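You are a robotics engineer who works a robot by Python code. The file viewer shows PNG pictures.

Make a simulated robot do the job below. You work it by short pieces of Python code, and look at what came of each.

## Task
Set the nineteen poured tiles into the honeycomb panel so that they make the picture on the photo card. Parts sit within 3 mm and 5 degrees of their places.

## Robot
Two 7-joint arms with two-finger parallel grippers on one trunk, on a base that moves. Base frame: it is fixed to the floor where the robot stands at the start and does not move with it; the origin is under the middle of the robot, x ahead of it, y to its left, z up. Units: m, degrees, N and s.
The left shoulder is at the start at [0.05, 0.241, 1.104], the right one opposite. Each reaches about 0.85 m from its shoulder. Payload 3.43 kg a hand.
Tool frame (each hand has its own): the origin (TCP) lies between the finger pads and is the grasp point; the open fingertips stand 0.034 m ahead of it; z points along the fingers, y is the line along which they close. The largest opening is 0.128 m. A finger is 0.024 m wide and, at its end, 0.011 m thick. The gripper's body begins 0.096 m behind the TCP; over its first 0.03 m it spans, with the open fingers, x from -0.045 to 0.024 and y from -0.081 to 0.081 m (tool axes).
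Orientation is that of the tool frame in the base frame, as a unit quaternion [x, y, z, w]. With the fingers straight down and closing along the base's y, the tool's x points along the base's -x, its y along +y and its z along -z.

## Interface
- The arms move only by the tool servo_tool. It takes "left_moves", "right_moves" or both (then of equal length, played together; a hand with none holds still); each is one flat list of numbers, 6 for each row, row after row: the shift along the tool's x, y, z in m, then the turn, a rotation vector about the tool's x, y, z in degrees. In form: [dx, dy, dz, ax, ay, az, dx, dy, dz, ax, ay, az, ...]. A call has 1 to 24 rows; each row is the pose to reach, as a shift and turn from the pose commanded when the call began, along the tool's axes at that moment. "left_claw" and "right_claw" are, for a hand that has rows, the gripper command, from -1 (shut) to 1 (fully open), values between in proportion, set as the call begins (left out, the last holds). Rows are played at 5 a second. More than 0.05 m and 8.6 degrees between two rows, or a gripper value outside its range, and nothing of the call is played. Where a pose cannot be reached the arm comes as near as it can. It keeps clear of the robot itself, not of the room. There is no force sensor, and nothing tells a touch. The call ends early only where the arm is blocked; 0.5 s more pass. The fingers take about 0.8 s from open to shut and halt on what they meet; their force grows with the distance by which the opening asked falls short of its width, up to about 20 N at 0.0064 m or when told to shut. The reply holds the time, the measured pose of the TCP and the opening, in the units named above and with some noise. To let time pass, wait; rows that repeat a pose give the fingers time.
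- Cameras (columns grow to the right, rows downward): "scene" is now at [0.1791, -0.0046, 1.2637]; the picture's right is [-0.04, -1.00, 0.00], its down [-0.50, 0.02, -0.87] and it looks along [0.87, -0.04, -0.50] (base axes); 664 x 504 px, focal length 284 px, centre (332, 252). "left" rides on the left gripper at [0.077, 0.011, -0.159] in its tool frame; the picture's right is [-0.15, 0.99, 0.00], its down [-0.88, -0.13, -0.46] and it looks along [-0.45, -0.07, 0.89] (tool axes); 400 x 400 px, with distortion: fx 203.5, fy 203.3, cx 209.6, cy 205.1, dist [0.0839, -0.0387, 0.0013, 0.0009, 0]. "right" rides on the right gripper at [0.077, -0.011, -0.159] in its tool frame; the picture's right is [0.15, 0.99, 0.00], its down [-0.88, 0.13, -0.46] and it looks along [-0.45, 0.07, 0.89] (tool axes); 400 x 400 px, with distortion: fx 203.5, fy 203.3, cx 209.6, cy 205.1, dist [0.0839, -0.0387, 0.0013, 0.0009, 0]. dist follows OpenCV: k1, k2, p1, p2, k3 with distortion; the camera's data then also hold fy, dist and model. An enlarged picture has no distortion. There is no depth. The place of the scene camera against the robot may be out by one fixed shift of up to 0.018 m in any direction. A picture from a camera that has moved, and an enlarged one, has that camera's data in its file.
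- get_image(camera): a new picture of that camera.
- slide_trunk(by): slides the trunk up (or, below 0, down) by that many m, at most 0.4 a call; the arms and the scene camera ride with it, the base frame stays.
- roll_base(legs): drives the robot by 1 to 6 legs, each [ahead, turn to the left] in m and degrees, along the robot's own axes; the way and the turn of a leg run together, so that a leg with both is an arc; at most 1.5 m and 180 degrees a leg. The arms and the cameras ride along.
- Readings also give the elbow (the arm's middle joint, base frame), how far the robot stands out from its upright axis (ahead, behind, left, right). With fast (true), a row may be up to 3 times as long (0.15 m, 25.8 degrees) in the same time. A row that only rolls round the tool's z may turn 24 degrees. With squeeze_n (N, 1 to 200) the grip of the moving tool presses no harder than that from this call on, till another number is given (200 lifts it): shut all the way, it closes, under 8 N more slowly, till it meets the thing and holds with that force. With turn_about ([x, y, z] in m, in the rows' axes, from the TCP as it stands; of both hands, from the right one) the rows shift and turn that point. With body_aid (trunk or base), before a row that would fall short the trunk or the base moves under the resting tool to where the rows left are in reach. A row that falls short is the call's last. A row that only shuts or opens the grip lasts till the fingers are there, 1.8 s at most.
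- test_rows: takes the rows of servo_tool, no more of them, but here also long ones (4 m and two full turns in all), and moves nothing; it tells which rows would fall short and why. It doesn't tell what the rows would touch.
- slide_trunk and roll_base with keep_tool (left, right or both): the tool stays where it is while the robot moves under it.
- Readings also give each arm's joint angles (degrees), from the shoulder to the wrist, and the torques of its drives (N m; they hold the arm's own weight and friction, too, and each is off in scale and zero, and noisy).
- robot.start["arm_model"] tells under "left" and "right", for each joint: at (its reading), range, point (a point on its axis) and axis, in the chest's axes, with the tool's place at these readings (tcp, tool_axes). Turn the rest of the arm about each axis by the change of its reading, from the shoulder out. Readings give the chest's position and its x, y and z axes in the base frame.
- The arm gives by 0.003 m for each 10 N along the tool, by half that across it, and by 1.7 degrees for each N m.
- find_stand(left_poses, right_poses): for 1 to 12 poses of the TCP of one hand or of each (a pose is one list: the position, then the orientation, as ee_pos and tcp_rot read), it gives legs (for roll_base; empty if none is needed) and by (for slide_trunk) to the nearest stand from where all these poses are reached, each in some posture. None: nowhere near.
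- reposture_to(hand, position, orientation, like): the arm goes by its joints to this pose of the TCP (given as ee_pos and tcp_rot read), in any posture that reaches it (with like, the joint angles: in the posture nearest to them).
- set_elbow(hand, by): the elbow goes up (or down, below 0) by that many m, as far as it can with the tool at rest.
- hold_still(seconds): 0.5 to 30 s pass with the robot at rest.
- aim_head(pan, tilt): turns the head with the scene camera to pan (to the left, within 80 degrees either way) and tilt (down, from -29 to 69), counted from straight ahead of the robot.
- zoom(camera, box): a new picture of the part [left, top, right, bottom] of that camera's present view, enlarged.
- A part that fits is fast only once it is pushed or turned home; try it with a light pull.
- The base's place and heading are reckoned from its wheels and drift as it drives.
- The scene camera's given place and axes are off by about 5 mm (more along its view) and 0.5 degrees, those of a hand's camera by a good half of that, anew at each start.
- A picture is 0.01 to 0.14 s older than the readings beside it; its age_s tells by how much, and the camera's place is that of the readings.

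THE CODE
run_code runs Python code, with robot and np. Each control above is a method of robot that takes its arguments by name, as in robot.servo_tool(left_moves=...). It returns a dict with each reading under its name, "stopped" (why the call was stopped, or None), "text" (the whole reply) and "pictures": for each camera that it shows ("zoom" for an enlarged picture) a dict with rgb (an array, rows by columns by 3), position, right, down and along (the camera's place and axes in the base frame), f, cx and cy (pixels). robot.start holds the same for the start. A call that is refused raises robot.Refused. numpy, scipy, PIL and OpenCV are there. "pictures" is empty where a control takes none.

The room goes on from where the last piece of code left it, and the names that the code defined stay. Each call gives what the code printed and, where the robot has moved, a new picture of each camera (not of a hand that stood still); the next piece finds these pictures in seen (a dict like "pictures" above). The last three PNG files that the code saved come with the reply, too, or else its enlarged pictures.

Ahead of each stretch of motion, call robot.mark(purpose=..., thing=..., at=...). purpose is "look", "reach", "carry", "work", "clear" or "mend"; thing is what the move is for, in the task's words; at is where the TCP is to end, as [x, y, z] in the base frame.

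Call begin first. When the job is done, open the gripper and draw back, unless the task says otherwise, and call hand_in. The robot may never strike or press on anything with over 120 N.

Request:
begin()

```text
The code runs in /workdir/runs/start0.
time: 0.0
left_ee_pos: [0.5116, 0.2497, 1.1266]
left_tcp_rot: [0.0, 1.0, 0.001, 0.001]
left_grip_width: 0.128
left_joint angles: [119.9, 34.0, -91.0, 67.1, -72.3, 113.7, -143.3]
left_joint torques: [12.65, -0.69, 4.57, -1.32, -0.13, -0.03, 0.1]
left_elbow: [0.2831, 0.3964, 1.2393]
right_ee_pos: [0.3957, -0.1933, 1.1862]
right_tcp_rot: [0.0, 1.0, 0.001, 0.0]
right_grip_width: 0.1279
right_joint angles: [134.0, 36.4, -91.7, 86.2, -54.0, 115.2, -122.5]
right_joint torques: [14.15, -1.6, 3.19, -3.33, -0.05, 0.05, -0.04]
right_elbow: [0.2371, -0.4099, 1.2823]
trunk travel left (down, up): [-0.275, 0.126]
robot x, y, heading: [0.0001, -0.0021, -0.1]
stands out: [0.56, 0.28, 0.46, 0.472]
chest position: [-0.0004, 0.0005, 1.1027]
chest axes: [[1.0, 0.0, 0.0], [0.0, 1.0, 0.0], [0.0, 0.0, 1.0]]
head pan, tilt: [-2.4, 29.8]
at 0 s; pictures: scene, right, left
```

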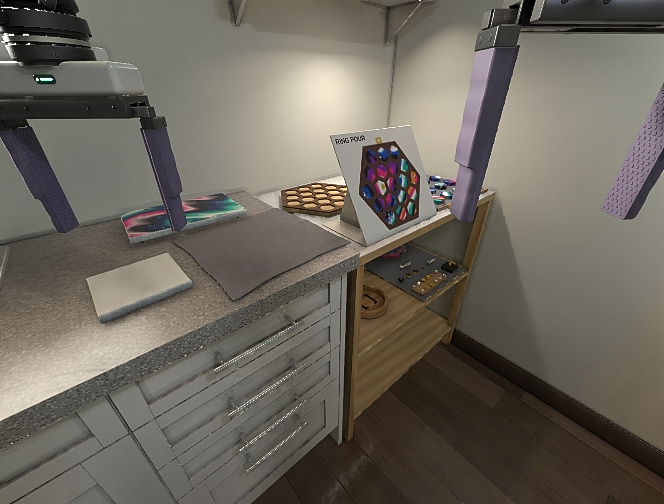

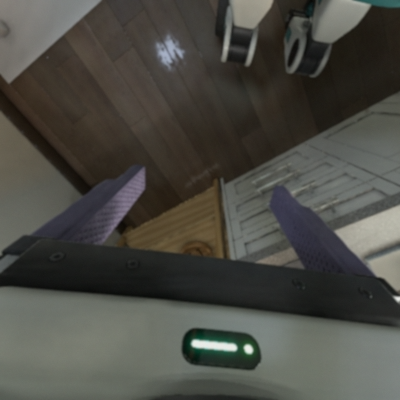

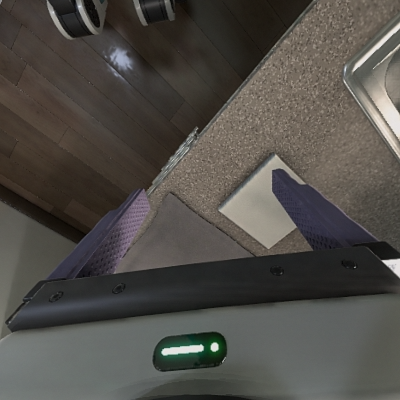

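```python
import json
print({k:(v if k not in('pictures','text') else None) for k,v in robot.start.items()})
for c,p in robot.start['pictures'].items():
    print(c,{k:v for k,v in p.items() if k!='rgb'})
z=robot.zoom(camera='scene',box=[270,110,510,290])
z=robot.zoom(camera='scene',box=[325,120,445,245])
```

```text
{'stopped': None, 'text': None, 'time': 0.0, 'left_ee_pos': [0.5116, 0.2497, 1.1266], 'left_tcp_rot': [0.0, 1.0, 0.001, 0.001], 'left_grip_width': 0.128, 'left_joint angles': [119.9, 34.0, -91.0, 67.1, -72.3, 113.7, -143.3], 'left_joint torques': [12.65, -0.69, 4.57, -1.32, -0.13, -0.03, 0.1], 'left_elbow': [0.2831, 0.3964, 1.2393], 'right_ee_pos': [0.3957, -0.1933, 1.1862], 'right_tcp_rot': [0.0, 1.0, 0.001, 0.0], 'right_grip_width': 0.1279, 'right_joint angles': [134.0, 36.4, -91.7, 86.2, -54.0, 115.2, -122.5], 'right_joint torques': [14.15, -1.6, 3.19, -3.33, -0.05, 0.05, -0.04], 'right_elbow': [0.2371, -0.4099, 1.2823], 'trunk travel left (down, up)': [-0.275, 0.126], 'robot x, y, heading': [0.0001, -0.0021, -0.1], 'stands out': [0.56, 0.28, 0.46, 0.472], 'chest position': [-0.0004, 0.0005, 1.1027], 'chest axes': [[1.0, 0.0, 0.0], [0.0, 1.0, 0.0], [0.0, 0.0, 1.0]], 'head pan, tilt': [-2.4, 29.8], 'pictures': None, 'arm_model': {'left': {'at': [119.89, 34.01, -91.04, 67.13, -72.3, 113.72, -143.27], 'range': [[-66.0, 170.0], [-23.0, 147.0], [-147.0, 147.0], [2.0, 144.0], [-164.0, 164.0], [-115.0, 115.0], [-172.0, 172.0]], 'point': [[0.05, 0.1768, 0.0], [0.05, 0.2412, 0.0], [0.1168, 0.2932, 0.0384], [0.2827, 0.398, 0.1333], [0.3626, 0.3623, 0.1775], [0.5124, 0.2509, 0.2597], [0.5124, 0.2508, 0.2047]], 'axis': [[0.0, -1.0, 0.0], [-0.4983, 0.0, 0.867], [-0.7187, -0.5593, -0.413], [0.4894, 0.015, -0.8719], [-0.7344, 0.5462, -0.4028], [0.5968, 0.8024, 0.0001],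 [-0.0005, 0.0002, 1.0]], 'slides': [False, False, False, False, False, False, False], 'tcp': [0.5125, 0.2508, 0.0237], 'tool_axes': [[-1.0, -0.0016, -0.0005], [-0.0016, 1.0, -0.0002], [0.0005, -0.0002, -1.0]]}, 'right': {'at': [133.96, 36.45, -91.75, 86.18, -54.05, 115.16, -122.48], 'range': [[-66.0, 170.0], [-23.0, 147.0], [-147.0, 147.0], [2.0, 144.0], [-164.0, 164.0], [-115.0, 115.0], [-172.0, 172.0]], 'point': [[0.05, -0.1767, 0.0], [0.05, -0.2411, 0.0], [0.1039, -0.2964, 0.0519], [0.2385, -0.4092, 0.1809], [0.2961, -0.3489, 0.2325], [0.3953, -0.1933, 0.3195], [0.3953, -0.1933, 0.2645]], 'axis': [[0.0, -1.0, 0.0], [0.6941, 0.0, -0.7199], [0.5791, -0.5941, 0.5583], [-0.6807, 0.0245, 0.7321], [0.4862, 0.7627, 0.4265], [-0.8432, 0.5376, -0.0001], [0.0009, 0.0011, -1.0]], 'slides': [False, False, False, False, False, False, False], 'tcp': [0.3955, -0.1931, 0.0835], 'tool_axes': [[-1.0, 0.0008, -0.0009], [0.0008, 1.0, 0.0011], [0.0009, 0.0011, -1.0]]}}}
scene {'position': array([ 0.1791, -0.0046,  1.2637]), 'right': array([-0.042 , -0.9991,  0.    ]), 'down': array([-0.4971,  0.0209, -0.8675]), 'along': array([ 0.8667, -0.0364, -0.4975]), 'f': 284.3, 'cx': 332.0, 'cy': 252.0, 'age_s': 0.034}
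right {'position': array([ 0.3176, -0.2049,  1.3461]), 'right': array([-1.451e-01,  9.894e-01,  4.000e-04]), 'down': array([0.8798, 0.1288, 0.4574]), 'along': array([ 0.4525,  0.0667, -0.8893]), 'f': 203.5, 'cx': 209.6, 'cy': 205.1, 'fy': 203.3, 'dist': array([ 0.0839, -0.0387,  0.0013,  0.0009,  0.    ]), 'model': 'radial', 'age_s': 0.049}
left {'position': array([0.4359, 0.2623, 1.286 ]), 'right': array([1.430e-01, 9.898e-01, 9.000e-04]), 'down': array([ 0.8807, -0.1277,  0.4562]), 'along': array([ 0.4516, -0.0644, -0.8899]), 'f': 203.5, 'cx': 209.6, 'cy': 205.1, 'fy': 203.3, 'dist': array([ 0.0839, -0.0387,  0.0013,  0.0009,  0.    ]), 'model': 'radial', 'age_s': 0.04}
at 0 s; pictures: 002_zoom.png, 003_zoom.png
```

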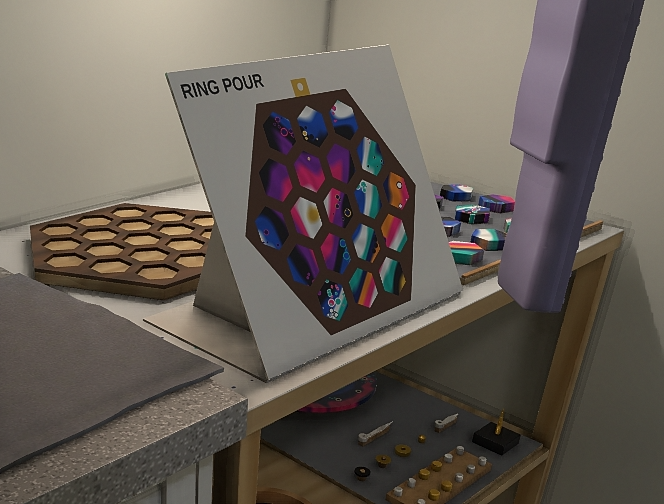

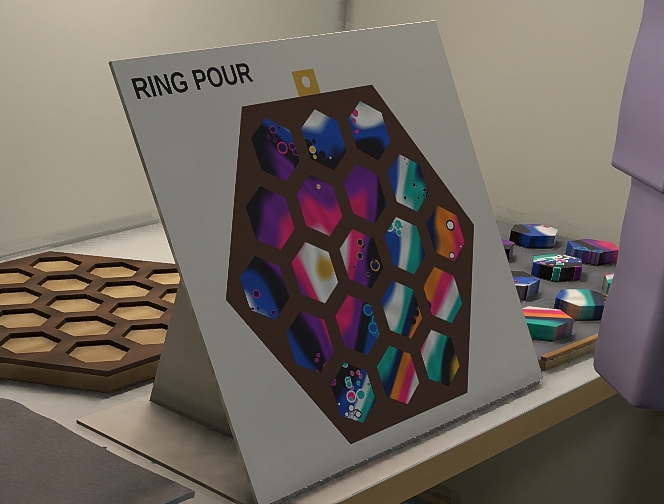

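```python
import numpy as np, cv2
from PIL import Image
from scipy.spatial.transform import Rotation as Rot
np.set_printoptions(precision=4,suppress=True,linewidth=150)
def ray(p,u,v):
    if 'dist' in p and p.get('dist') is not None:
        K=np.array([[p['f'],0,p['cx']],[0,p['fy'],p['cy']],[0,0,1]])
        x,y=cv2.undistortPoints(np.array([[[u,v]]],float),K,np.array(p['dist']))[0,0]
    else:
        x=(u-p['cx'])/p['f'];y=(v-p['cy'])/p['f']
    return np.array(p['right'])*x+np.array(p['down'])*y+np.array(p['along'])
def onz(p,u,v,z):
    d=ray(p,u,v);o=np.array(p['position']);return o+d*(z-o[2])/d[2]
S=robot.start['pictures']['scene']
for n,uv in dict(leg1=(348,443),leg2=(447,345),wall1=(453,341),wall2=(660,471),cab1=(338,433),cab2=(250,503)).items():
    print(n,onz(S,*uv,0))
for z in (0.8,0.85,0.9):
    print(z,[onz(S,*uv,z) for uv in [(360,259),(495,191),(359,252),(0,421),(315,196),(441,190),(366,245),(437,216)]])
Image.fromarray(S['rgb']).resize((1328,1008),Image.LANCZOS).save('s.png')
```

```text
leg1 [ 0.7995 -0.0965  0.    ]
leg2 [ 1.2905 -0.7061  0.    ]
wall1 [ 1.3181 -0.7524  0.    ]
wall2 [ 0.651  -1.2761  0.    ]
cab1 [ 0.8404 -0.0578  0.    ]
cab2 [0.6191 0.2657 0.    ]
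0.8 [array([ 0.939 , -0.1246,  0.8   ]), array([ 1.5928, -0.9186,  0.8   ]), array([ 0.9832, -0.127 ,  0.8   ]), array([0.463 , 0.5184, 0.8   ]), array([1.5521, 0.0227, 0.8   ]), array([ 1.6214, -0.6423,  0.8   ]), array([ 1.0302, -0.1569,  0.8   ]), array([ 1.2726, -0.4927,  0.8   ])]
0.85 [array([ 0.8571, -0.1117,  0.85  ]), array([ 1.4404, -0.82  ,  0.85  ]), array([ 0.8965, -0.1138,  0.85  ]), array([0.4324, 0.462 , 0.85  ]), array([1.4041, 0.0198, 0.85  ]), array([ 1.4659, -0.5735,  0.85  ]), array([ 0.9384, -0.1405,  0.85  ]), array([ 1.1547, -0.4401,  0.85  ])]
0.9 [array([ 0.7751, -0.0987,  0.9   ]), array([ 1.2879, -0.7215,  0.9   ]), array([ 0.8098, -0.1006,  0.9   ]), array([0.4018, 0.4056, 0.9   ]), array([1.256 , 0.0168, 0.9   ]), array([ 1.3104, -0.5048,  0.9   ]), array([ 0.8466, -0.1241,  0.9   ]), array([ 1.0368, -0.3874,  0.9   ])]
at 0 s; pictures: s.png
```

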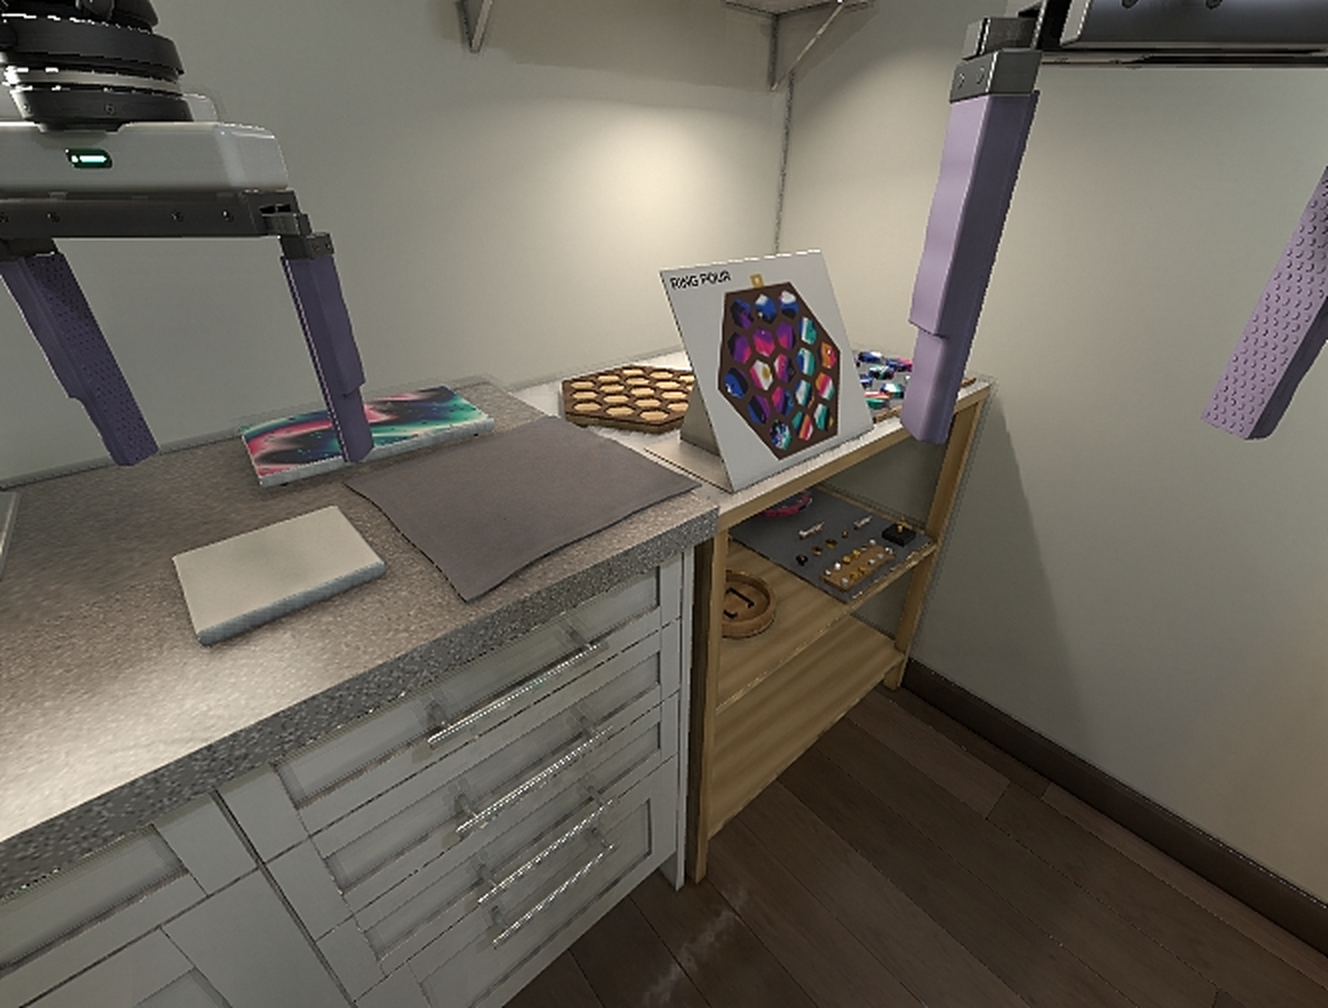

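```python
th=np.radians(38.3)
N=np.array([np.cos(th),np.sin(th),0]);L=np.array([-np.sin(th),np.cos(th),0])
def nl(p):return np.array([p@N,p@L,p[2]])
def onplane(p,u,v,nrm,d0):
    d=ray(p,u,v);o=np.array(p['position']);return o+d*(d0-o@nrm)/(d@nrm)
bl=onz(S,366,245,.89);br=onz(S,437,216,.89)
print(nl(bl),nl(br))
print(nl(onplane(S,330,135,L,bl@L)),nl(onplane(S,411,125,L,br@L)))
z1=robot.zoom(camera='scene',box=[265,160,375,243])['pictures']['zoom']
z2=robot.zoom(camera='scene',box=[405,160,515,243])['pictures']['zoom']
z3=robot.zoom(camera='right',box=[180,0,400,120])['pictures']['zoom']
for uv in [(280,190),(282,205),(328,213),(300,182),(340,176),(245,193),(385,168)]: print(uv,nl(onz(S,*uv,.91)))
Rr=robot.start['pictures']['right']
for uv in [(238,65),(305,75),(222,60),(285,70)]: print(onz(Rr,*uv,0.07))
```

```text
[ 0.5999 -0.636   0.89  ] [ 0.5855 -0.9695  0.89  ]
[ 0.7519 -0.636   1.1581] [ 0.736  -0.9695  1.1617]
(280, 190) [ 1.1233 -0.6857  0.91  ]
(282, 205) [ 0.9714 -0.6001  0.91  ]
(328, 213) [ 0.8091 -0.6749  0.91  ]
(300, 182) [ 1.1641 -0.8127  0.91  ]
(340, 176) [ 1.1233 -1.0119  0.91  ]
(245, 193) [ 1.1799 -0.5615  0.91  ]
(385, 168) [ 1.0872 -1.2921  0.91  ]
[ 0.1504 -0.0831  0.07  ]
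[0.1459 0.2682 0.07  ]
[ 0.1417 -0.1674  0.07  ]
[0.1387 0.1596 0.07  ]
at 0 s; pictures: 004_zoom.png, 005_zoom.png, 006_zoom.png
```

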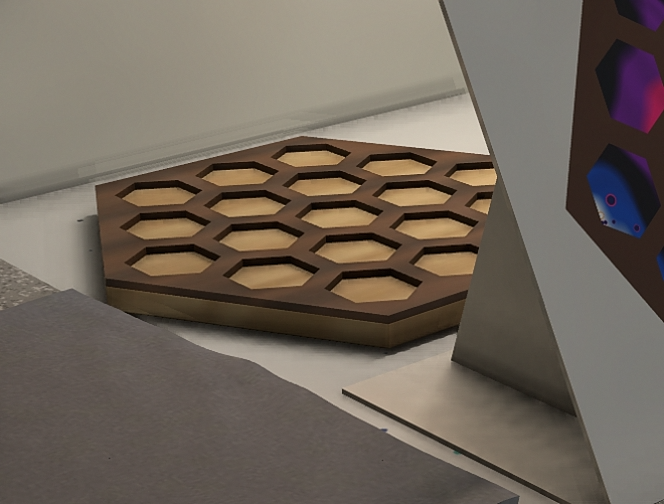

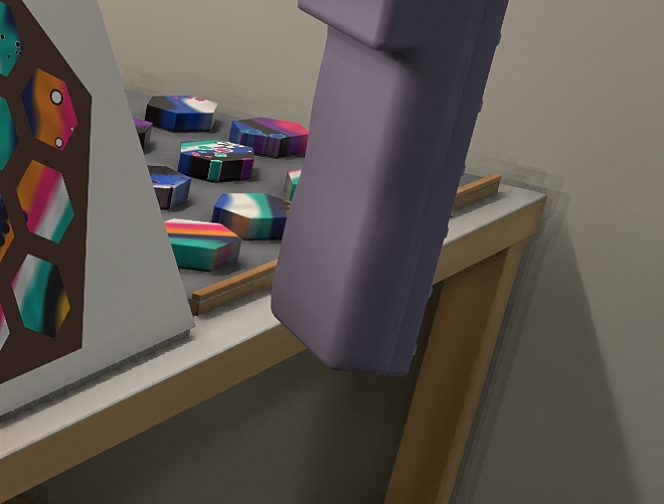

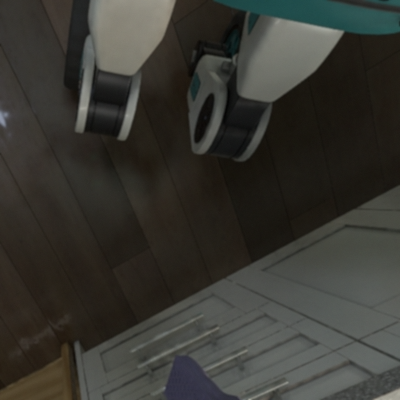

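```python
robot.mark(purpose='look',thing='honeycomb panel and tiles',at=[0.396,-0.193,1.31])
r=robot.slide_trunk(by=0.125)
print(r['text'])
S2=robot.get_image(camera='scene')['pictures']['scene']
z1b=robot.zoom(camera='scene',box=[265,185,375,268])['pictures']['zoom']
z2b=robot.zoom(camera='scene',box=[385,175,505,266])['pictures']['zoom']
```

```text
time: 2.1
left_ee_pos: [0.512, 0.2507, 1.2525]
left_tcp_rot: [0.0, 1.0, 0.001, 0.001]
left_grip_width: 0.128
left_joint angles: [119.8, 34.0, -90.8, 67.0, -72.4, 113.9, -143.2]
left_joint torques: [13.6, -1.12, 4.65, -1.6, -0.07, 0.1, 0.1]
left_elbow: [0.2814, 0.3964, 1.3618]
right_ee_pos: [0.3958, -0.1931, 1.3121]
right_tcp_rot: [0.001, 1.0, 0.001, 0.0]
right_grip_width: 0.1279
right_joint angles: [134.0, 36.4, -91.7, 86.0, -54.0, 115.3, -122.6]
right_joint torques: [14.94, -1.7, 3.26, -3.58, -0.01, 0.17, -0.07]
right_elbow: [0.2387, -0.4053, 1.4085]
trunk travel left (down, up): [-0.4, 0.001]
robot x, y, heading: [0.0001, -0.0021, -0.1]
stands out: [0.56, 0.28, 0.459, 0.472]
chest position: [0.0011, -0.0005, 1.2275]
chest axes: [[1.0, 0.0, -0.0002], [0.0, 1.0, 0.0], [0.0002, 0.0, 1.0]]
head pan, tilt: [-2.4, 29.8]
at 2 s; pictures: scene, right, left, 009_zoom.png, 010_zoom.png
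```

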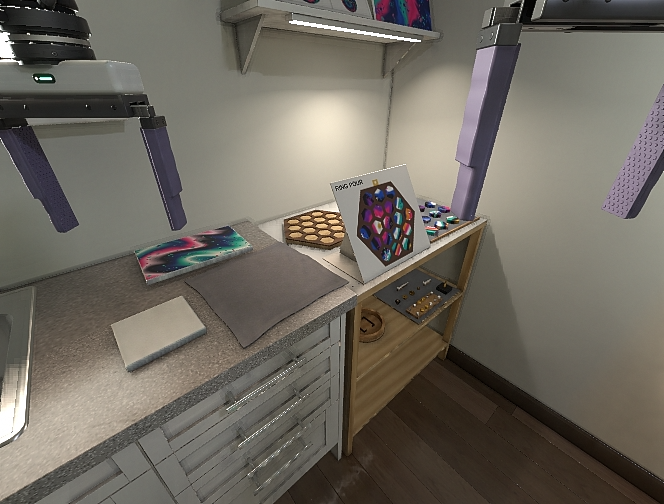

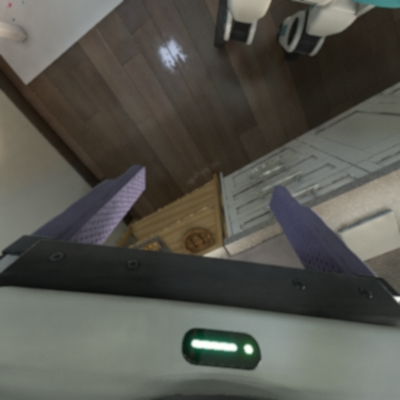

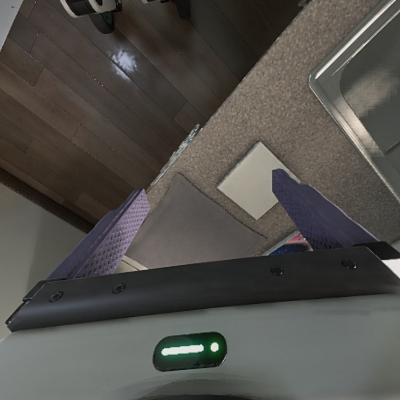

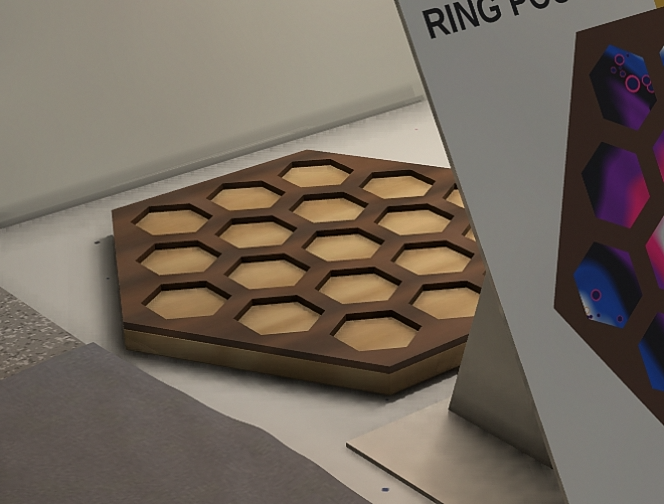

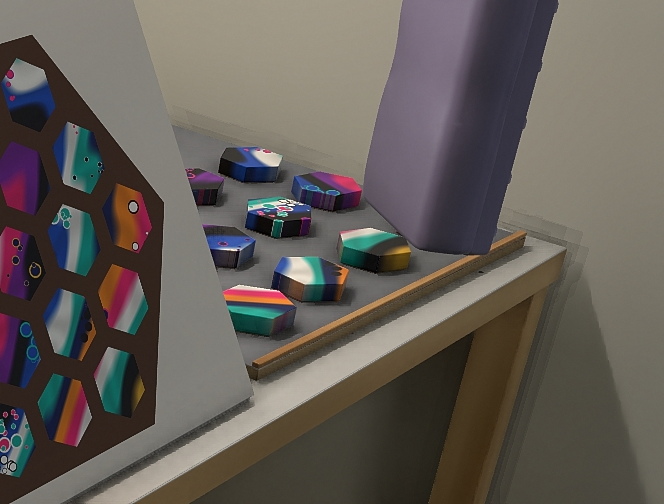

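```python
def tri(obs):
    A=np.zeros((3,3));b=np.zeros(3)
    for p,u,v in obs:
        d=ray(p,u,v);d/=np.linalg.norm(d);M=np.eye(3)-np.outer(d,d);A+=M;b+=M@np.array(p['position'])
    return np.linalg.solve(A,b)
for a,b in [((95,186),(111,210)),((106,279),(123,323)),((388,316),(390,367)),((303,136),(307,150)),((342,390),(346,444)),((452,359),(449,408))]:
    print(nl(tri([(z1,*a),(z1b,*b)])))
print('shelf corner',nl(tri([(z2,546,197),(z2b,566,247)])), nl(tri([(z2,192,328),(z2b,254,399)])))
print('card top',nl(tri([(S,330,135),(S2,331,183)])),nl(tri([(S,411,125),(S2,406,165)])))
Rr2=seen['right']
print('white',tri([(Rr,10,83),(Rr2,26,85)]),nl(onz(Rr2,26,85,0)),nl(onz(Rr,10,83,0)))
robot.mark(purpose='look',thing='floor on the way to the shelf',at=[0.396,-0.193,1.31])
r=robot.aim_head(pan=-75,tilt=42)
```

```text
[ 1.0953 -0.6725  0.9172]
[ 0.9435 -0.5854  0.918 ]
[ 0.7978 -0.6712  0.9176]
[ 1.0902 -0.8394  0.9199]
[ 0.773  -0.6187  0.8981]
[ 0.7646 -0.6875  0.8988]
shelf corner [ 0.5679 -1.3861  0.8885] [ 0.5736 -0.9451  0.907 ]
card top [ 0.727  -0.6164  1.1623] [ 0.7139 -0.938   1.1654]
white [ 0.4248 -1.4295 -0.1567] [-0.4861 -1.2876  0.    ] [-0.4839 -1.2768  0.    ]
at 4 s; pictures: scene
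```

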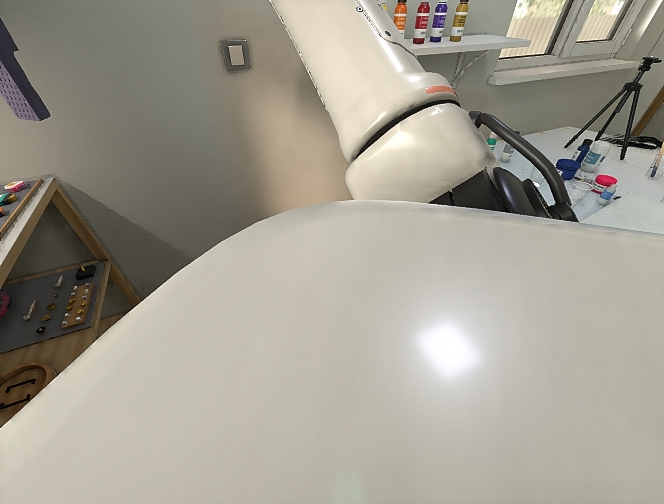

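```python
S3=seen['scene']
print({k:v for k,v in S3.items() if k!='rgb'})
a=Image.fromarray(Rr['rgb'][:200,:260]).resize((780,600),Image.LANCZOS);b=Image.fromarray(Rr2['rgb'][:200,:260]).resize((780,600),Image.LANCZOS)
im=Image.new('RGB',(1560,600));im.paste(a,(0,0));im.paste(b,(780,0));im.save('a.png')
for z in (0,0.75,0.9):
    print(z,[nl(onz(Rr,*uv,z)) for uv in [(10,83),(103,0)]],[nl(onz(Rr2,*uv,z)) for uv in [(26,85),(123,0)]],[nl(onz(S3,*uv,z)) for uv in [(568,127),(500,140),(600,222)]])
```

```text
{'position': array([ 0.0957, -0.0961,  1.365 ]), 'right': array([-0.966 , -0.2584,  0.    ]), 'down': array([-0.1732,  0.6476, -0.742 ]), 'along': array([ 0.1918, -0.7168, -0.6704]), 'f': 284.3, 'cx': 332.0, 'cy': 252.0, 'age_s': 0.02}
0 [array([-0.4839, -1.2768,  0.    ]), array([-0.486 , -0.5937,  0.    ])] [array([-0.4861, -1.2876,  0.    ]), array([-0.4921, -0.5258,  0.    ])] [array([-4.6356, -2.6072,  0.    ]), array([-3.3814, -2.6256,  0.    ]), array([-2.7217, -0.9949,  0.    ])]
0.75 [array([-0.1462, -0.7647,  0.75  ]), array([-0.1471, -0.4622,  0.75  ])] [array([-0.176, -0.814,  0.75 ]), array([-0.1789, -0.4407,  0.75  ])] [array([-2.08  , -1.2487,  0.75  ]), array([-1.515, -1.257,  0.75 ]), array([-1.2177, -0.5223,  0.75  ])]
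0.9 [array([-0.0786, -0.6623,  0.9   ]), array([-0.0793, -0.4359,  0.9   ])] [array([-0.1139, -0.7193,  0.9   ]), array([-0.1163, -0.4236,  0.9   ])] [array([-1.5689, -0.977 ,  0.9   ]), array([-1.1417, -0.9833,  0.9   ]), array([-0.9169, -0.4278,  0.9   ])]
at 4 s; pictures: a.png
```

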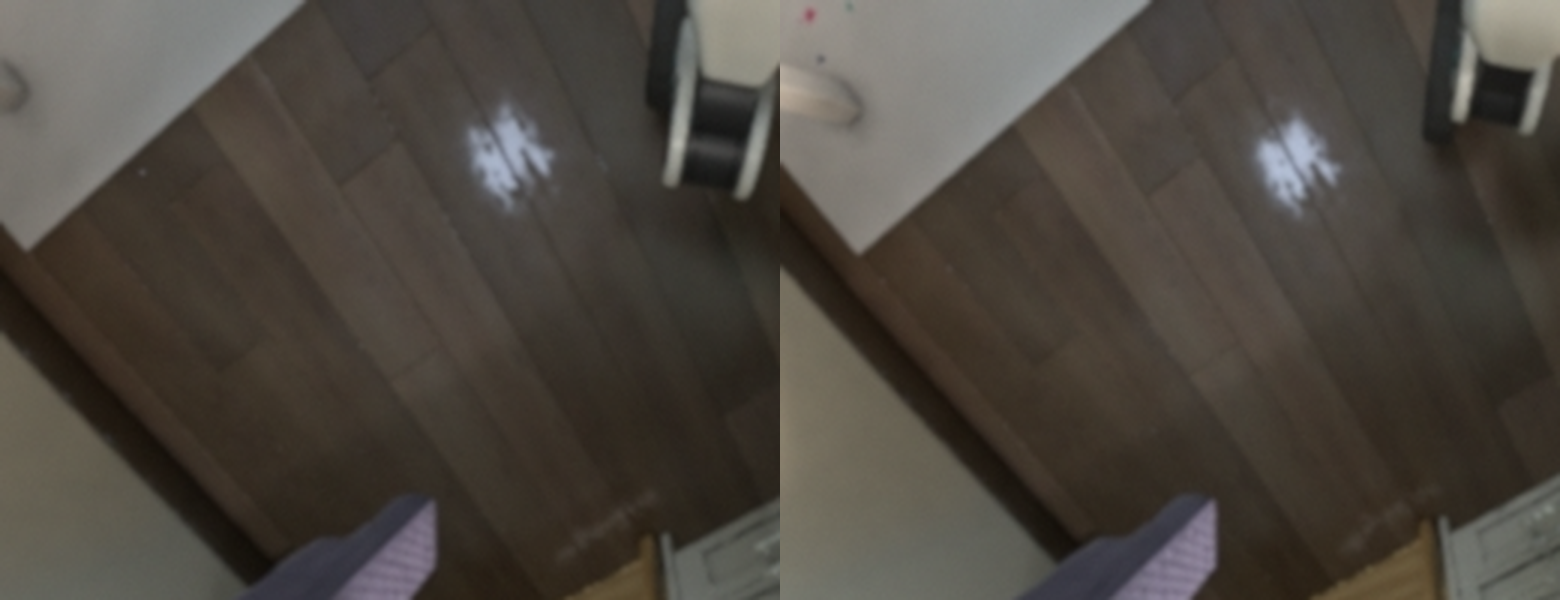

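```python
Lr=robot.start['pictures']['left']
Lr2=robot.get_image(camera='left')['pictures']['left']
def ortho(p,z,x0,x1,y0,y1,res):
    # top view in base frame: up = +x, left = +y
    xs=np.arange(x1,x0,-res);ys=np.arange(y1,y0,-res)
    X,Y=np.meshgrid(xs,ys,indexing='ij');P=np.stack([X,Y,np.full_like(X,z)],-1)
    uv=proj(p,P.reshape(-1,3)).reshape(X.shape+(2,)).astype(np.float32)
    return cv2.remap(p['rgb'],uv[...,0],uv[...,1],cv2.INTER_CUBIC)
def proj(p,P):
    P=np.atleast_2d(P)-np.array(p['position'])
    zc=P@np.array(p['along']);zc=np.where(zc<1e-3,1e-3,zc)
    x=P@np.array(p['right'])/zc;y=P@np.array(p['down'])/zc
    if p.get('dist') is not None:
        k1,k2,p1,p2,k3=p['dist'];r2=x*x+y*y;r2c=np.minimum(r2,2.5);g=1+k1*r2c+k2*r2c**2
        x,y=x*g+2*p1*x*y+p2*(r2+2*x*x),y*g+p1*(r2+2*y*y)+2*p2*x*y
        return np.stack([x*p['f']+p['cx'],y*p['fy']+p['cy']],-1)
    return np.stack([x*p['f']+p['cx'],y*p['f']+p['cy']],-1)
ims=[ortho(p,0.08,-0.3,0.5,-0.5,0.5,0.0025) for p in (Rr,Lr,Rr2,Lr2)]
im=np.vstack([np.hstack(ims[:2]),np.hstack(ims[2:])])
Image.fromarray(np.clip(im*1.4,0,255).astype(np.uint8)).resize((1200,960)).save('a.png')
```

```text
at 4 s; pictures: a.png
```

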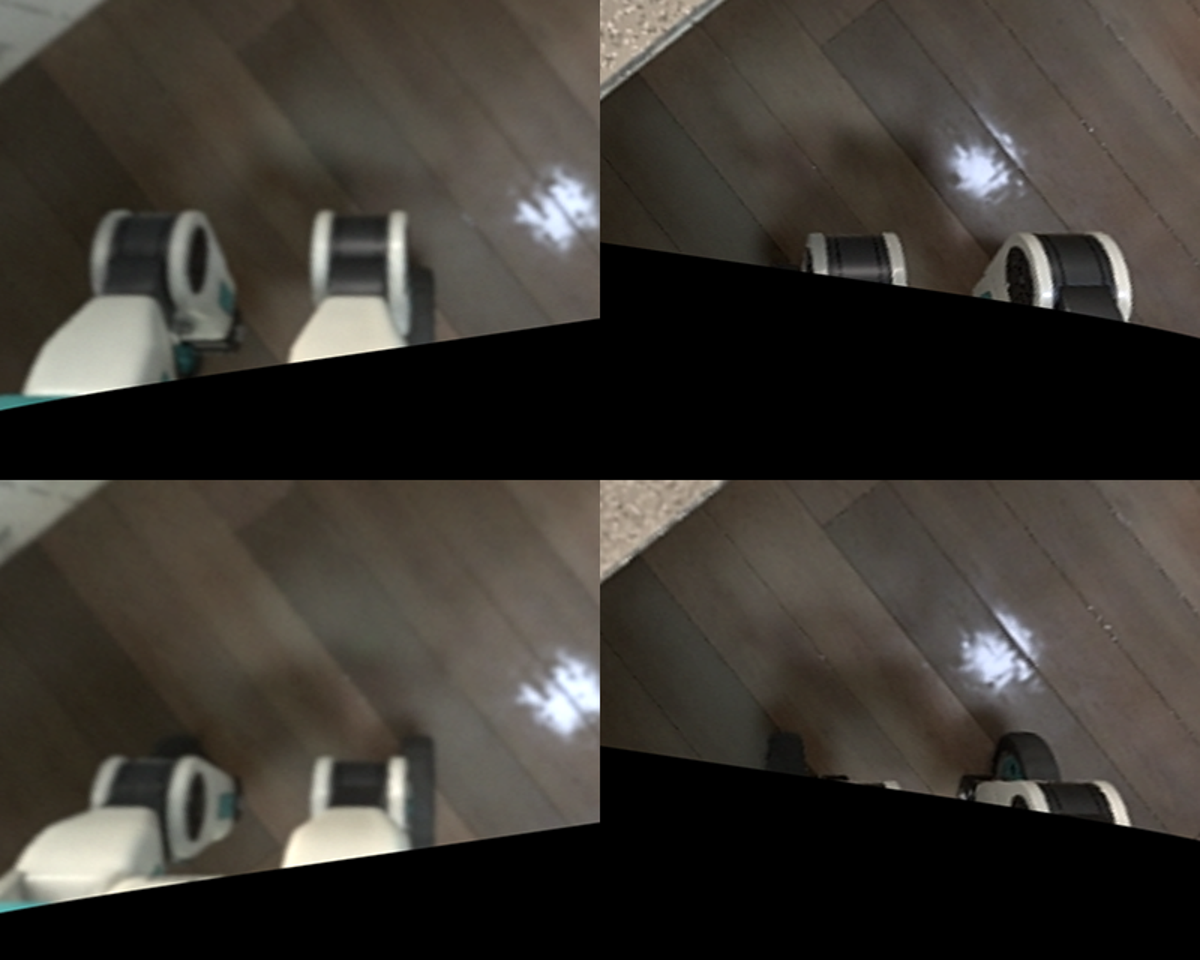

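```python
robot.mark(purpose='reach',thing='shelf with the tiles and the honeycomb panel',at=(0.546*N-0.993*L+np.array([0,0,1.31])).tolist())
robot.aim_head(pan=-12,tilt=35)
Rarc=0.3
r=robot.roll_base(legs=[[0,-70],[0.443,0],[Rarc*np.radians(108.3),108.3]])
print(r['text'])
print(nl(np.array([*r['robot x, y, heading'][:2],0])))
```

```text
time: 15.9
left_ee_pos: [0.8571, -0.0074, 1.2526]
left_tcp_rot: [-0.34, 0.94, 0.0, 0.001]
left_grip_width: 0.128
left_joint angles: [119.7, 34.0, -90.6, 67.0, -72.5, 114.0, -143.3]
left_joint torques: [12.88, -0.93, 4.28, -1.28, -0.18, -0.02, 0.11]
left_elbow: [0.5885, -0.0401, 1.3614]
right_ee_pos: [1.0519, -0.4239, 1.3107]
right_tcp_rot: [-0.34, 0.94, 0.001, 0.001]
right_grip_width: 0.1279
right_joint angles: [133.9, 36.3, -91.6, 85.9, -54.1, 115.4, -122.5]
right_joint torques: [14.08, -1.01, 3.37, -3.03, -0.11, -0.05, 0.0]
right_elbow: [1.0705, -0.6919, 1.4097]
trunk travel left (down, up): [-0.399, 0.002]
robot x, y, heading: [0.6221, -0.5254, 39.6]
stands out: [0.56, 0.28, 0.459, 0.472]
chest position: [0.6246, -0.5278, 1.2264]
chest axes: [[0.7687, 0.6396, 0.0003], [-0.6396, 0.7687, 0.0003], [-0.0001, -0.0004, 1.0]]
head pan, tilt: [-12.0, 34.9]
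cut short: leg 3
[ 0.1626 -0.7979  0.    ]
at 16 s; pictures: scene, right, left
```

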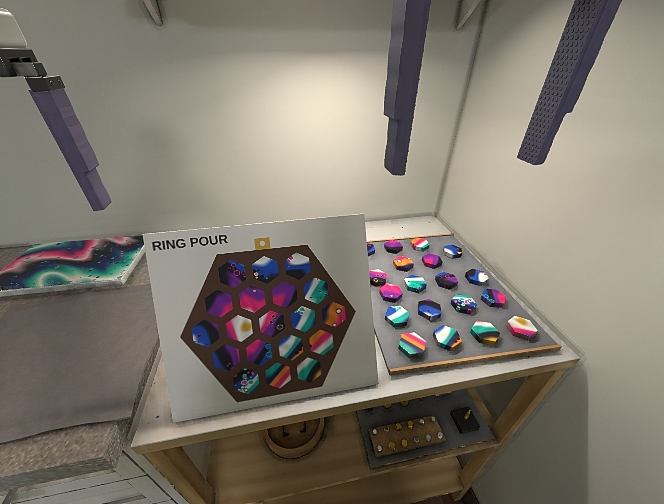

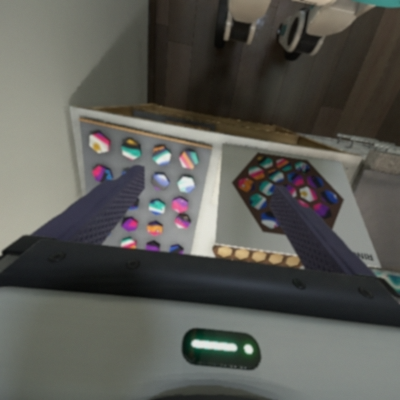

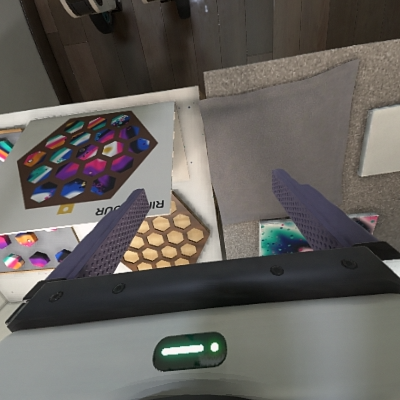

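```python
print(r['stopped'], [k for k in r])
print(r.get('cut short'))
V1=dict(seen)
def zoom(cam,box): return robot.zoom(camera=cam,box=box)['pictures']['zoom']
C1=zoom('scene',[150,225,390,407])
T1=zoom('scene',[360,225,570,384])
LP1=zoom('left',[100,170,230,300])
print({k:v for k,v in C1.items() if k!='rgb'})
```

```text
None ['stopped', 'text', 'time', 'left_ee_pos', 'left_tcp_rot', 'left_grip_width', 'left_joint angles', 'left_joint torques', 'left_elbow', 'right_ee_pos', 'right_tcp_rot', 'right_grip_width', 'right_joint angles', 'right_joint torques', 'right_elbow', 'trunk travel left (down, up)', 'robot x, y, heading', 'stands out', 'chest position', 'chest axes', 'head pan, tilt', 'cut short', 'pictures']
leg 3
{'position': array([ 0.7715, -0.4348,  1.3779]), 'right': array([ 0.4652, -0.8852, -0.0003]), 'down': array([-0.5069, -0.2661, -0.8199]), 'along': array([ 0.7257,  0.3815, -0.5725]), 'f': 786.5, 'cx': 503.5, 'cy': 74.9, 'age_s': 0.022}
at 16 s; pictures: 018_zoom.png, 019_zoom.png, 020_zoom.png
```

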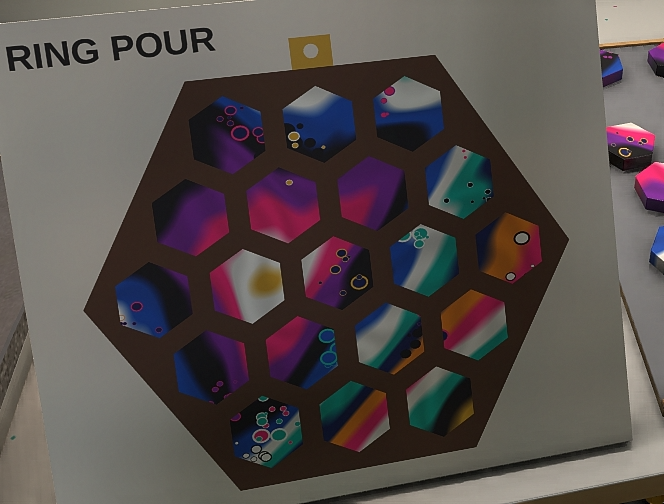

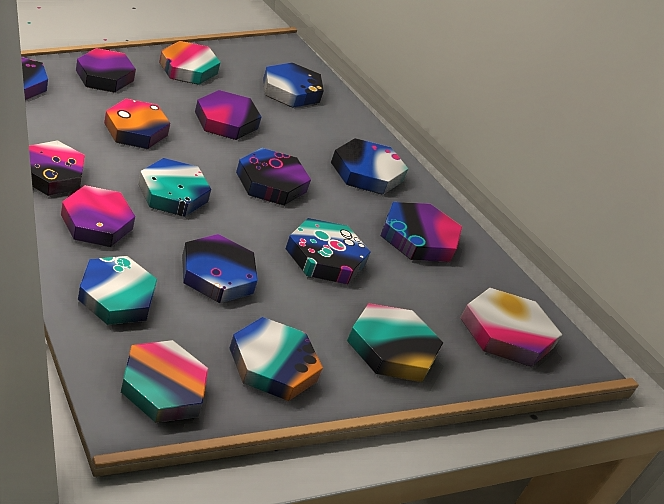

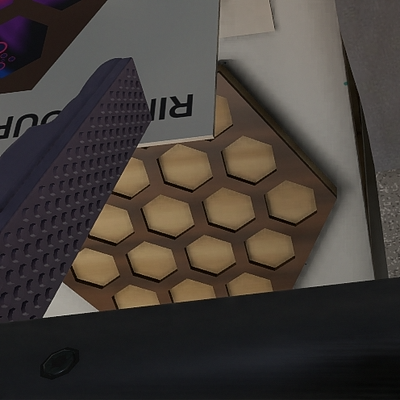

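```python
def mosaic(cam,x0,y0,x1,y1,w=110,h=83,ov=10):
    out=[]
    nx=max(1,int(np.ceil((x1-x0-ov)/(w-ov))));ny=max(1,int(np.ceil((y1-y0-ov)/(h-ov))))
    for yy in np.linspace(y0,max(y0,y1-h),ny):
        for xx in np.linspace(x0,max(x0,x1-w),nx):
            out.append(zoom(cam,[int(xx),int(yy),int(xx)+w,int(yy)+h]))
    return out
MC=mosaic('scene',170,230,365,408)
MT=mosaic('scene',355,230,570,380)
def sample(pics,P):
    # P: (...,3) world points -> colours blended from pictures
    sh=P.shape[:-1];acc=np.zeros(sh+(3,));W=np.zeros(sh)
    for p in pics:
        uv=proj(p,P.reshape(-1,3)).reshape(sh+(2,)).astype(np.float32)-0.5
        H,Wd=p['rgb'].shape[:2]
        w=np.clip(np.minimum(np.minimum(uv[...,0],Wd-1-uv[...,0]),np.minimum(uv[...,1],H-1-uv[...,1])),0,30)
        if w.max()<=0: continue
        c=cv2.remap(p['rgb'],uv[...,0],uv[...,1],cv2.INTER_LINEAR)
        acc+=c*w[...,None];W+=w
    return (acc/np.maximum(W,1e-9)[...,None]).astype(np.uint8)
def grid_nl(n0,n1,l0,l1,z,res):
    ns=np.arange(n1,n0,-res);ls=np.arange(l1,l0,-res)
    A,B=np.meshgrid(ns,ls,indexing='ij')
    return A[...,None]*N+B[...,None]*L+np.array([0,0,z])
im=sample(MT,grid_nl(0.55,1.15,-1.42,-0.92,0.92,0.0005))
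Image.fromarray(im).save('a.png')
# card: homography from outer hexagon
outer=np.array([(185,82),(436,55),(569,239),(477,445),(241,490),(84,311)],float)
angs=np.radians([120,60,0,-60,-120,180])
Hc,_=cv2.findHomography(np.c_[np.cos(angs),np.sin(angs)],outer)
print(cv2.perspectiveTransform(np.c_[np.cos(angs),np.sin(angs)][None],Hc)[0]-outer)
def card_sample(XY,Hc_=None):
    Hh=Hc if Hc_ is None else Hc_
    uv=cv2.perspectiveTransform(XY.reshape(1,-1,2).astype(float),Hh)[0]
    d=np.outer((uv[:,0]-C1['cx'])/C1['f'],C1['right'])+np.outer((uv[:,1]-C1['cy'])/C1['f'],C1['down'])+C1['along']
    return sample(MC,(C1['position']+d*0.5).reshape(XY.shape[:-1]+(3,)))
g=np.linspace(-1.05,1.05,1260);X,Y=np.meshgrid(g,-g)
cardim=card_sample(np.stack([X,Y],-1))
Image.fromarray(np.clip(cardim*1.5,0,255).astype(np.uint8)).save('b.png')
```

```text
[[ 0.2838 -0.0365]
 [-0.2407  0.1919]
 [ 0.3571 -0.3564]
 [-0.5231  0.3503]
 [ 0.5568 -0.1795]
 [-0.4339  0.0302]]
at 16 s; pictures: a.png, b.png
```

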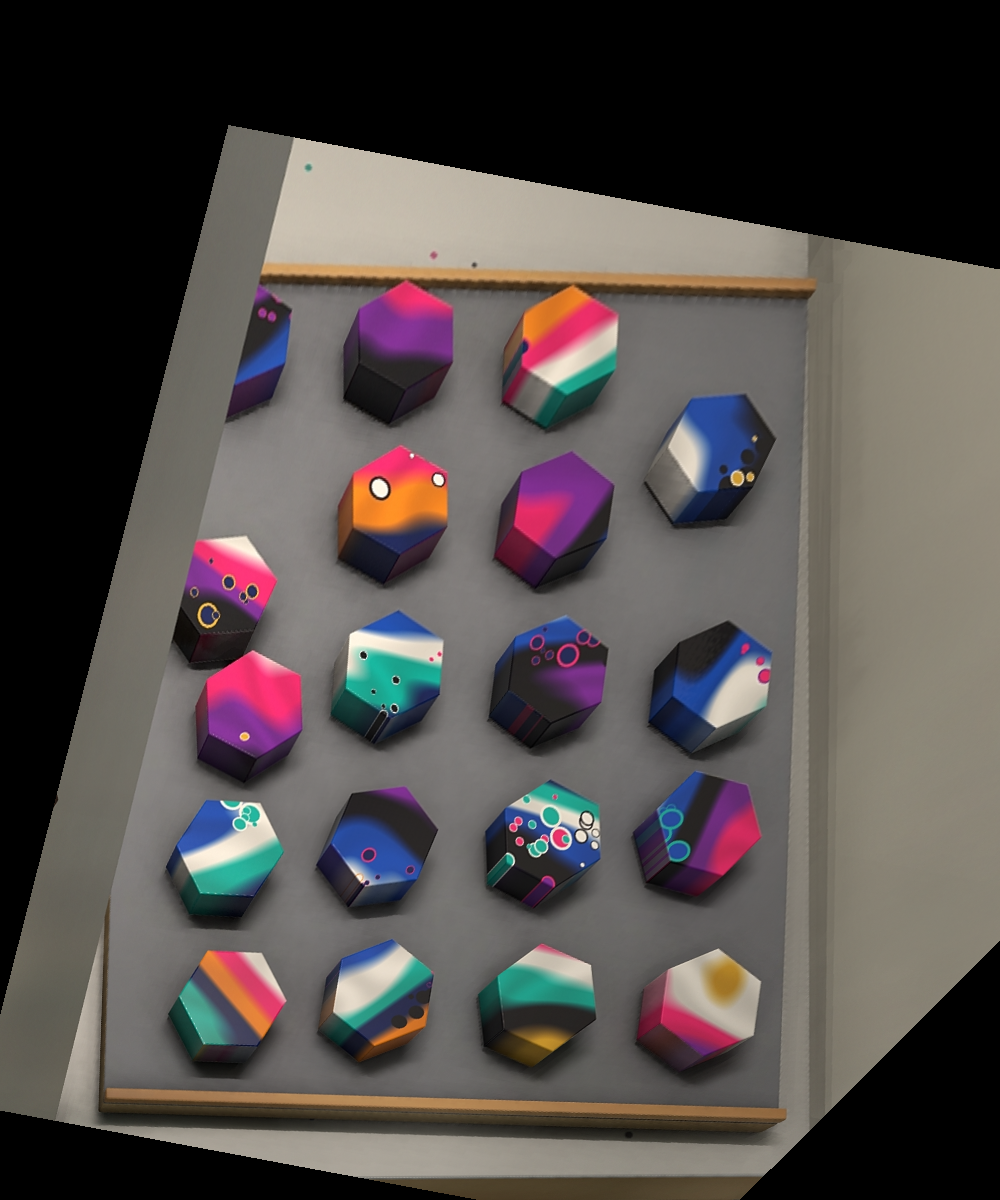

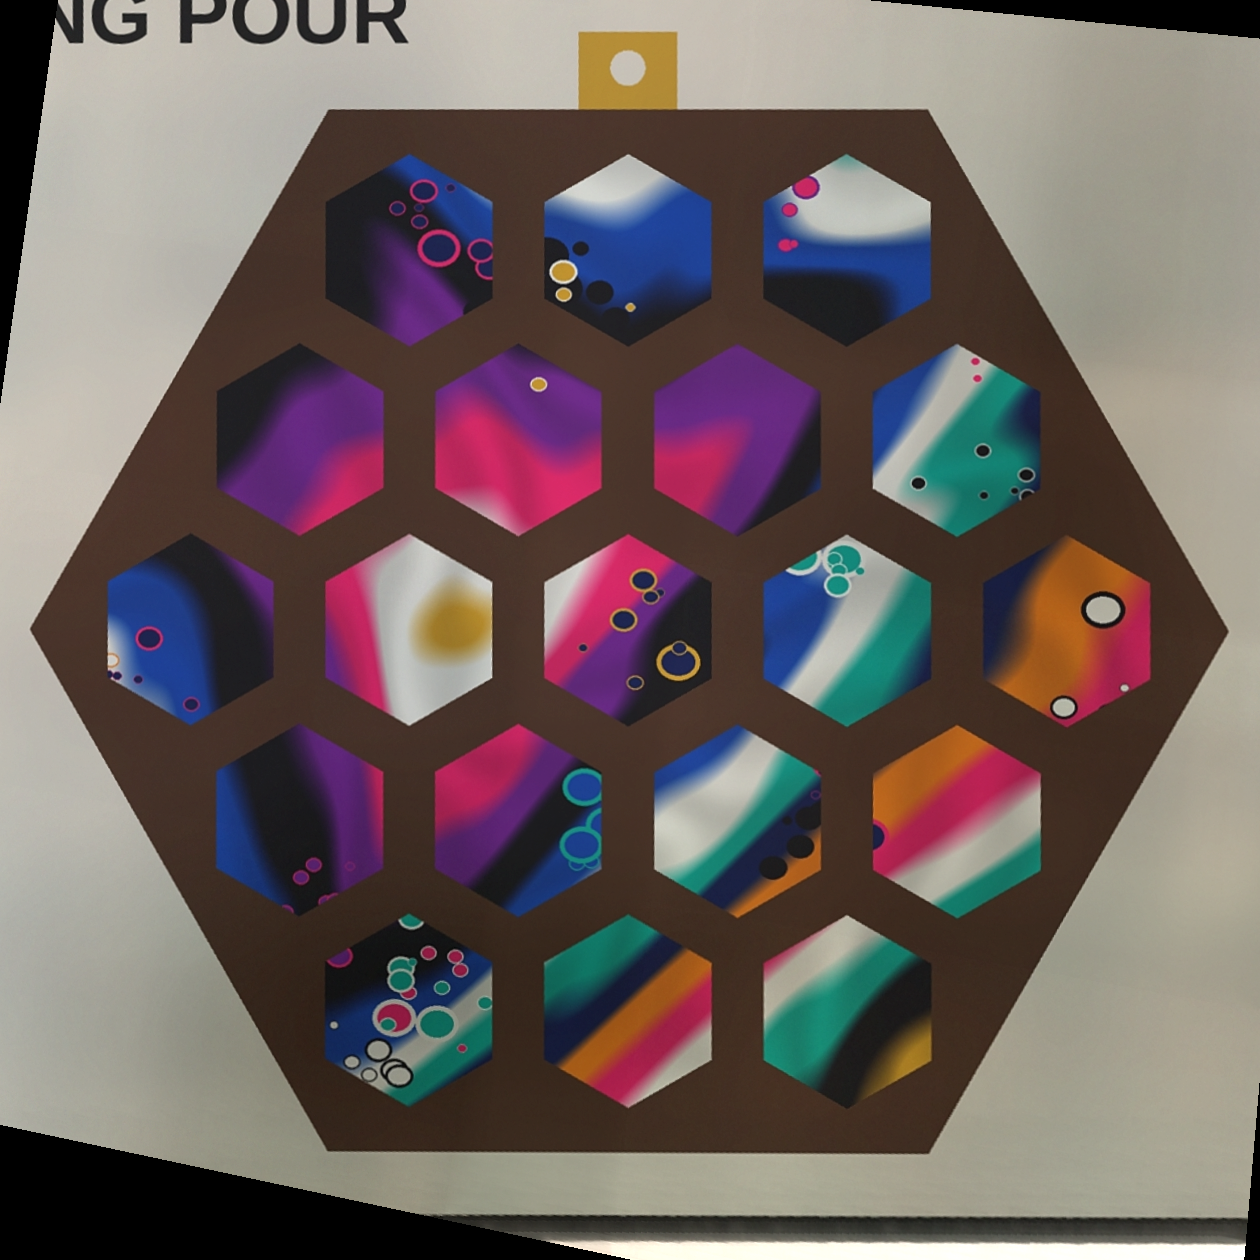

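```python
AM=robot.start['arm_model']
def fk(q,hand='right'):
    m=AM[hand];Rm=np.eye(3);t=np.zeros(3);pts=[];axs=[]
    for i in range(7):
        p=np.array(m['point'][i]);a=np.array(m['axis'][i]);a=a/np.linalg.norm(a)
        pts.append(Rm@p+t);axs.append(Rm@a)
        Ri=Rot.from_rotvec(a*np.radians(q[i]-m['at'][i])).as_matrix()
        t=Rm@(p-Ri@p)+t;Rm=Rm@Ri
    return Rm@np.array(m['tcp'])+t,Rm@np.array(m['tool_axes']).T,np.array(pts),np.array(axs)
print(fk(np.zeros(7)))
st=robot.get_image(camera='scene')
print(st['text'])
t=robot.test_rows(right_moves=[-0.15,0,0.1,0,0,0, -0.25,0,0.35,0,0,0, -0.35,0,0.35,0,0,0])
print(t)
```

```text
(array([ 0.0501, -0.2412, -0.846 ]), array([[-1.    ,  0.0002,  0.    ],
       [ 0.0002,  1.    ,  0.0001],
       [-0.    ,  0.0001, -1.    ]]), array([[ 0.05  , -0.1767,  0.    ],
       [ 0.05  , -0.2411,  0.    ],
       [ 0.0499, -0.2411, -0.093 ],
       [ 0.0699, -0.2412, -0.31  ],
       [ 0.0499, -0.2412, -0.406 ],
       [ 0.0499, -0.2412, -0.61  ],
       [ 0.05  , -0.2412, -0.665 ]]), array([[ 0.    , -1.    ,  0.    ],
       [-1.    ,  0.    ,  0.0001],
       [-0.0001,  0.    , -1.    ],
       [-0.0001, -1.    , -0.    ],
       [-0.0001,  0.    , -1.    ],
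       [-0.0001, -1.    , -0.0001],
       [ 0.    ,  0.0001, -1.    ]]))
taken
{'stopped': None, 'text': 'right hand would fall short: row 3 (row 3: joint 7 at its end (1 is at the shoulder); short by 0.088 m and 0.0 degrees; no clear posture reaches the last pose from here; it does with the base 0.2 m ahead and 0.0 to the left; with body_aid the robot looks for a place from which the rows are in reach)', 'right hand would fall short': 'row 3 (row 3: joint 7 at its end (1 is at the shoulder); short by 0.088 m and 0.0 degrees; no clear posture reaches the last pose from here; it does with the base 0.2 m ahead and 0.0 to the left; with body_aid the robot looks for a place from which the rows are in reach)', 'pictures': {}}
at 16 s; pictures: scene
```

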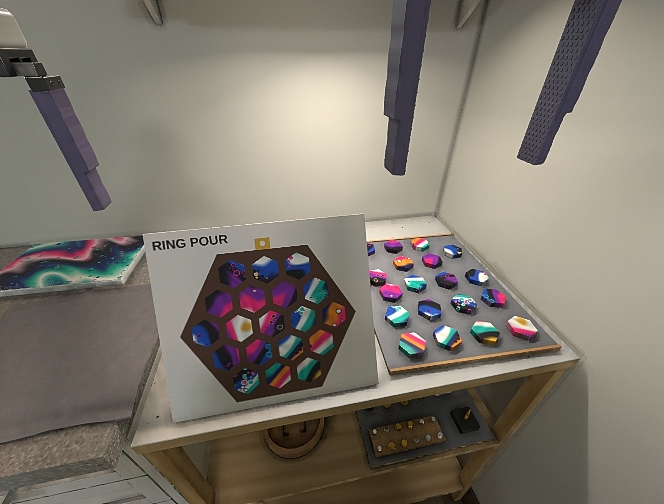

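```python
RT1=zoom('right',[60,90,230,260])
LC1=zoom('left',[0,80,220,300])
RC1=zoom('right',[200,90,400,290])
for n,p in dict(a=RT1,b=LC1,c=RC1).items(): Image.fromarray(p['rgb']).resize((1200,1200),Image.LANCZOS).save(n+'.png')
```

```text
at 16 s; pictures: a.png, b.png, c.png
```

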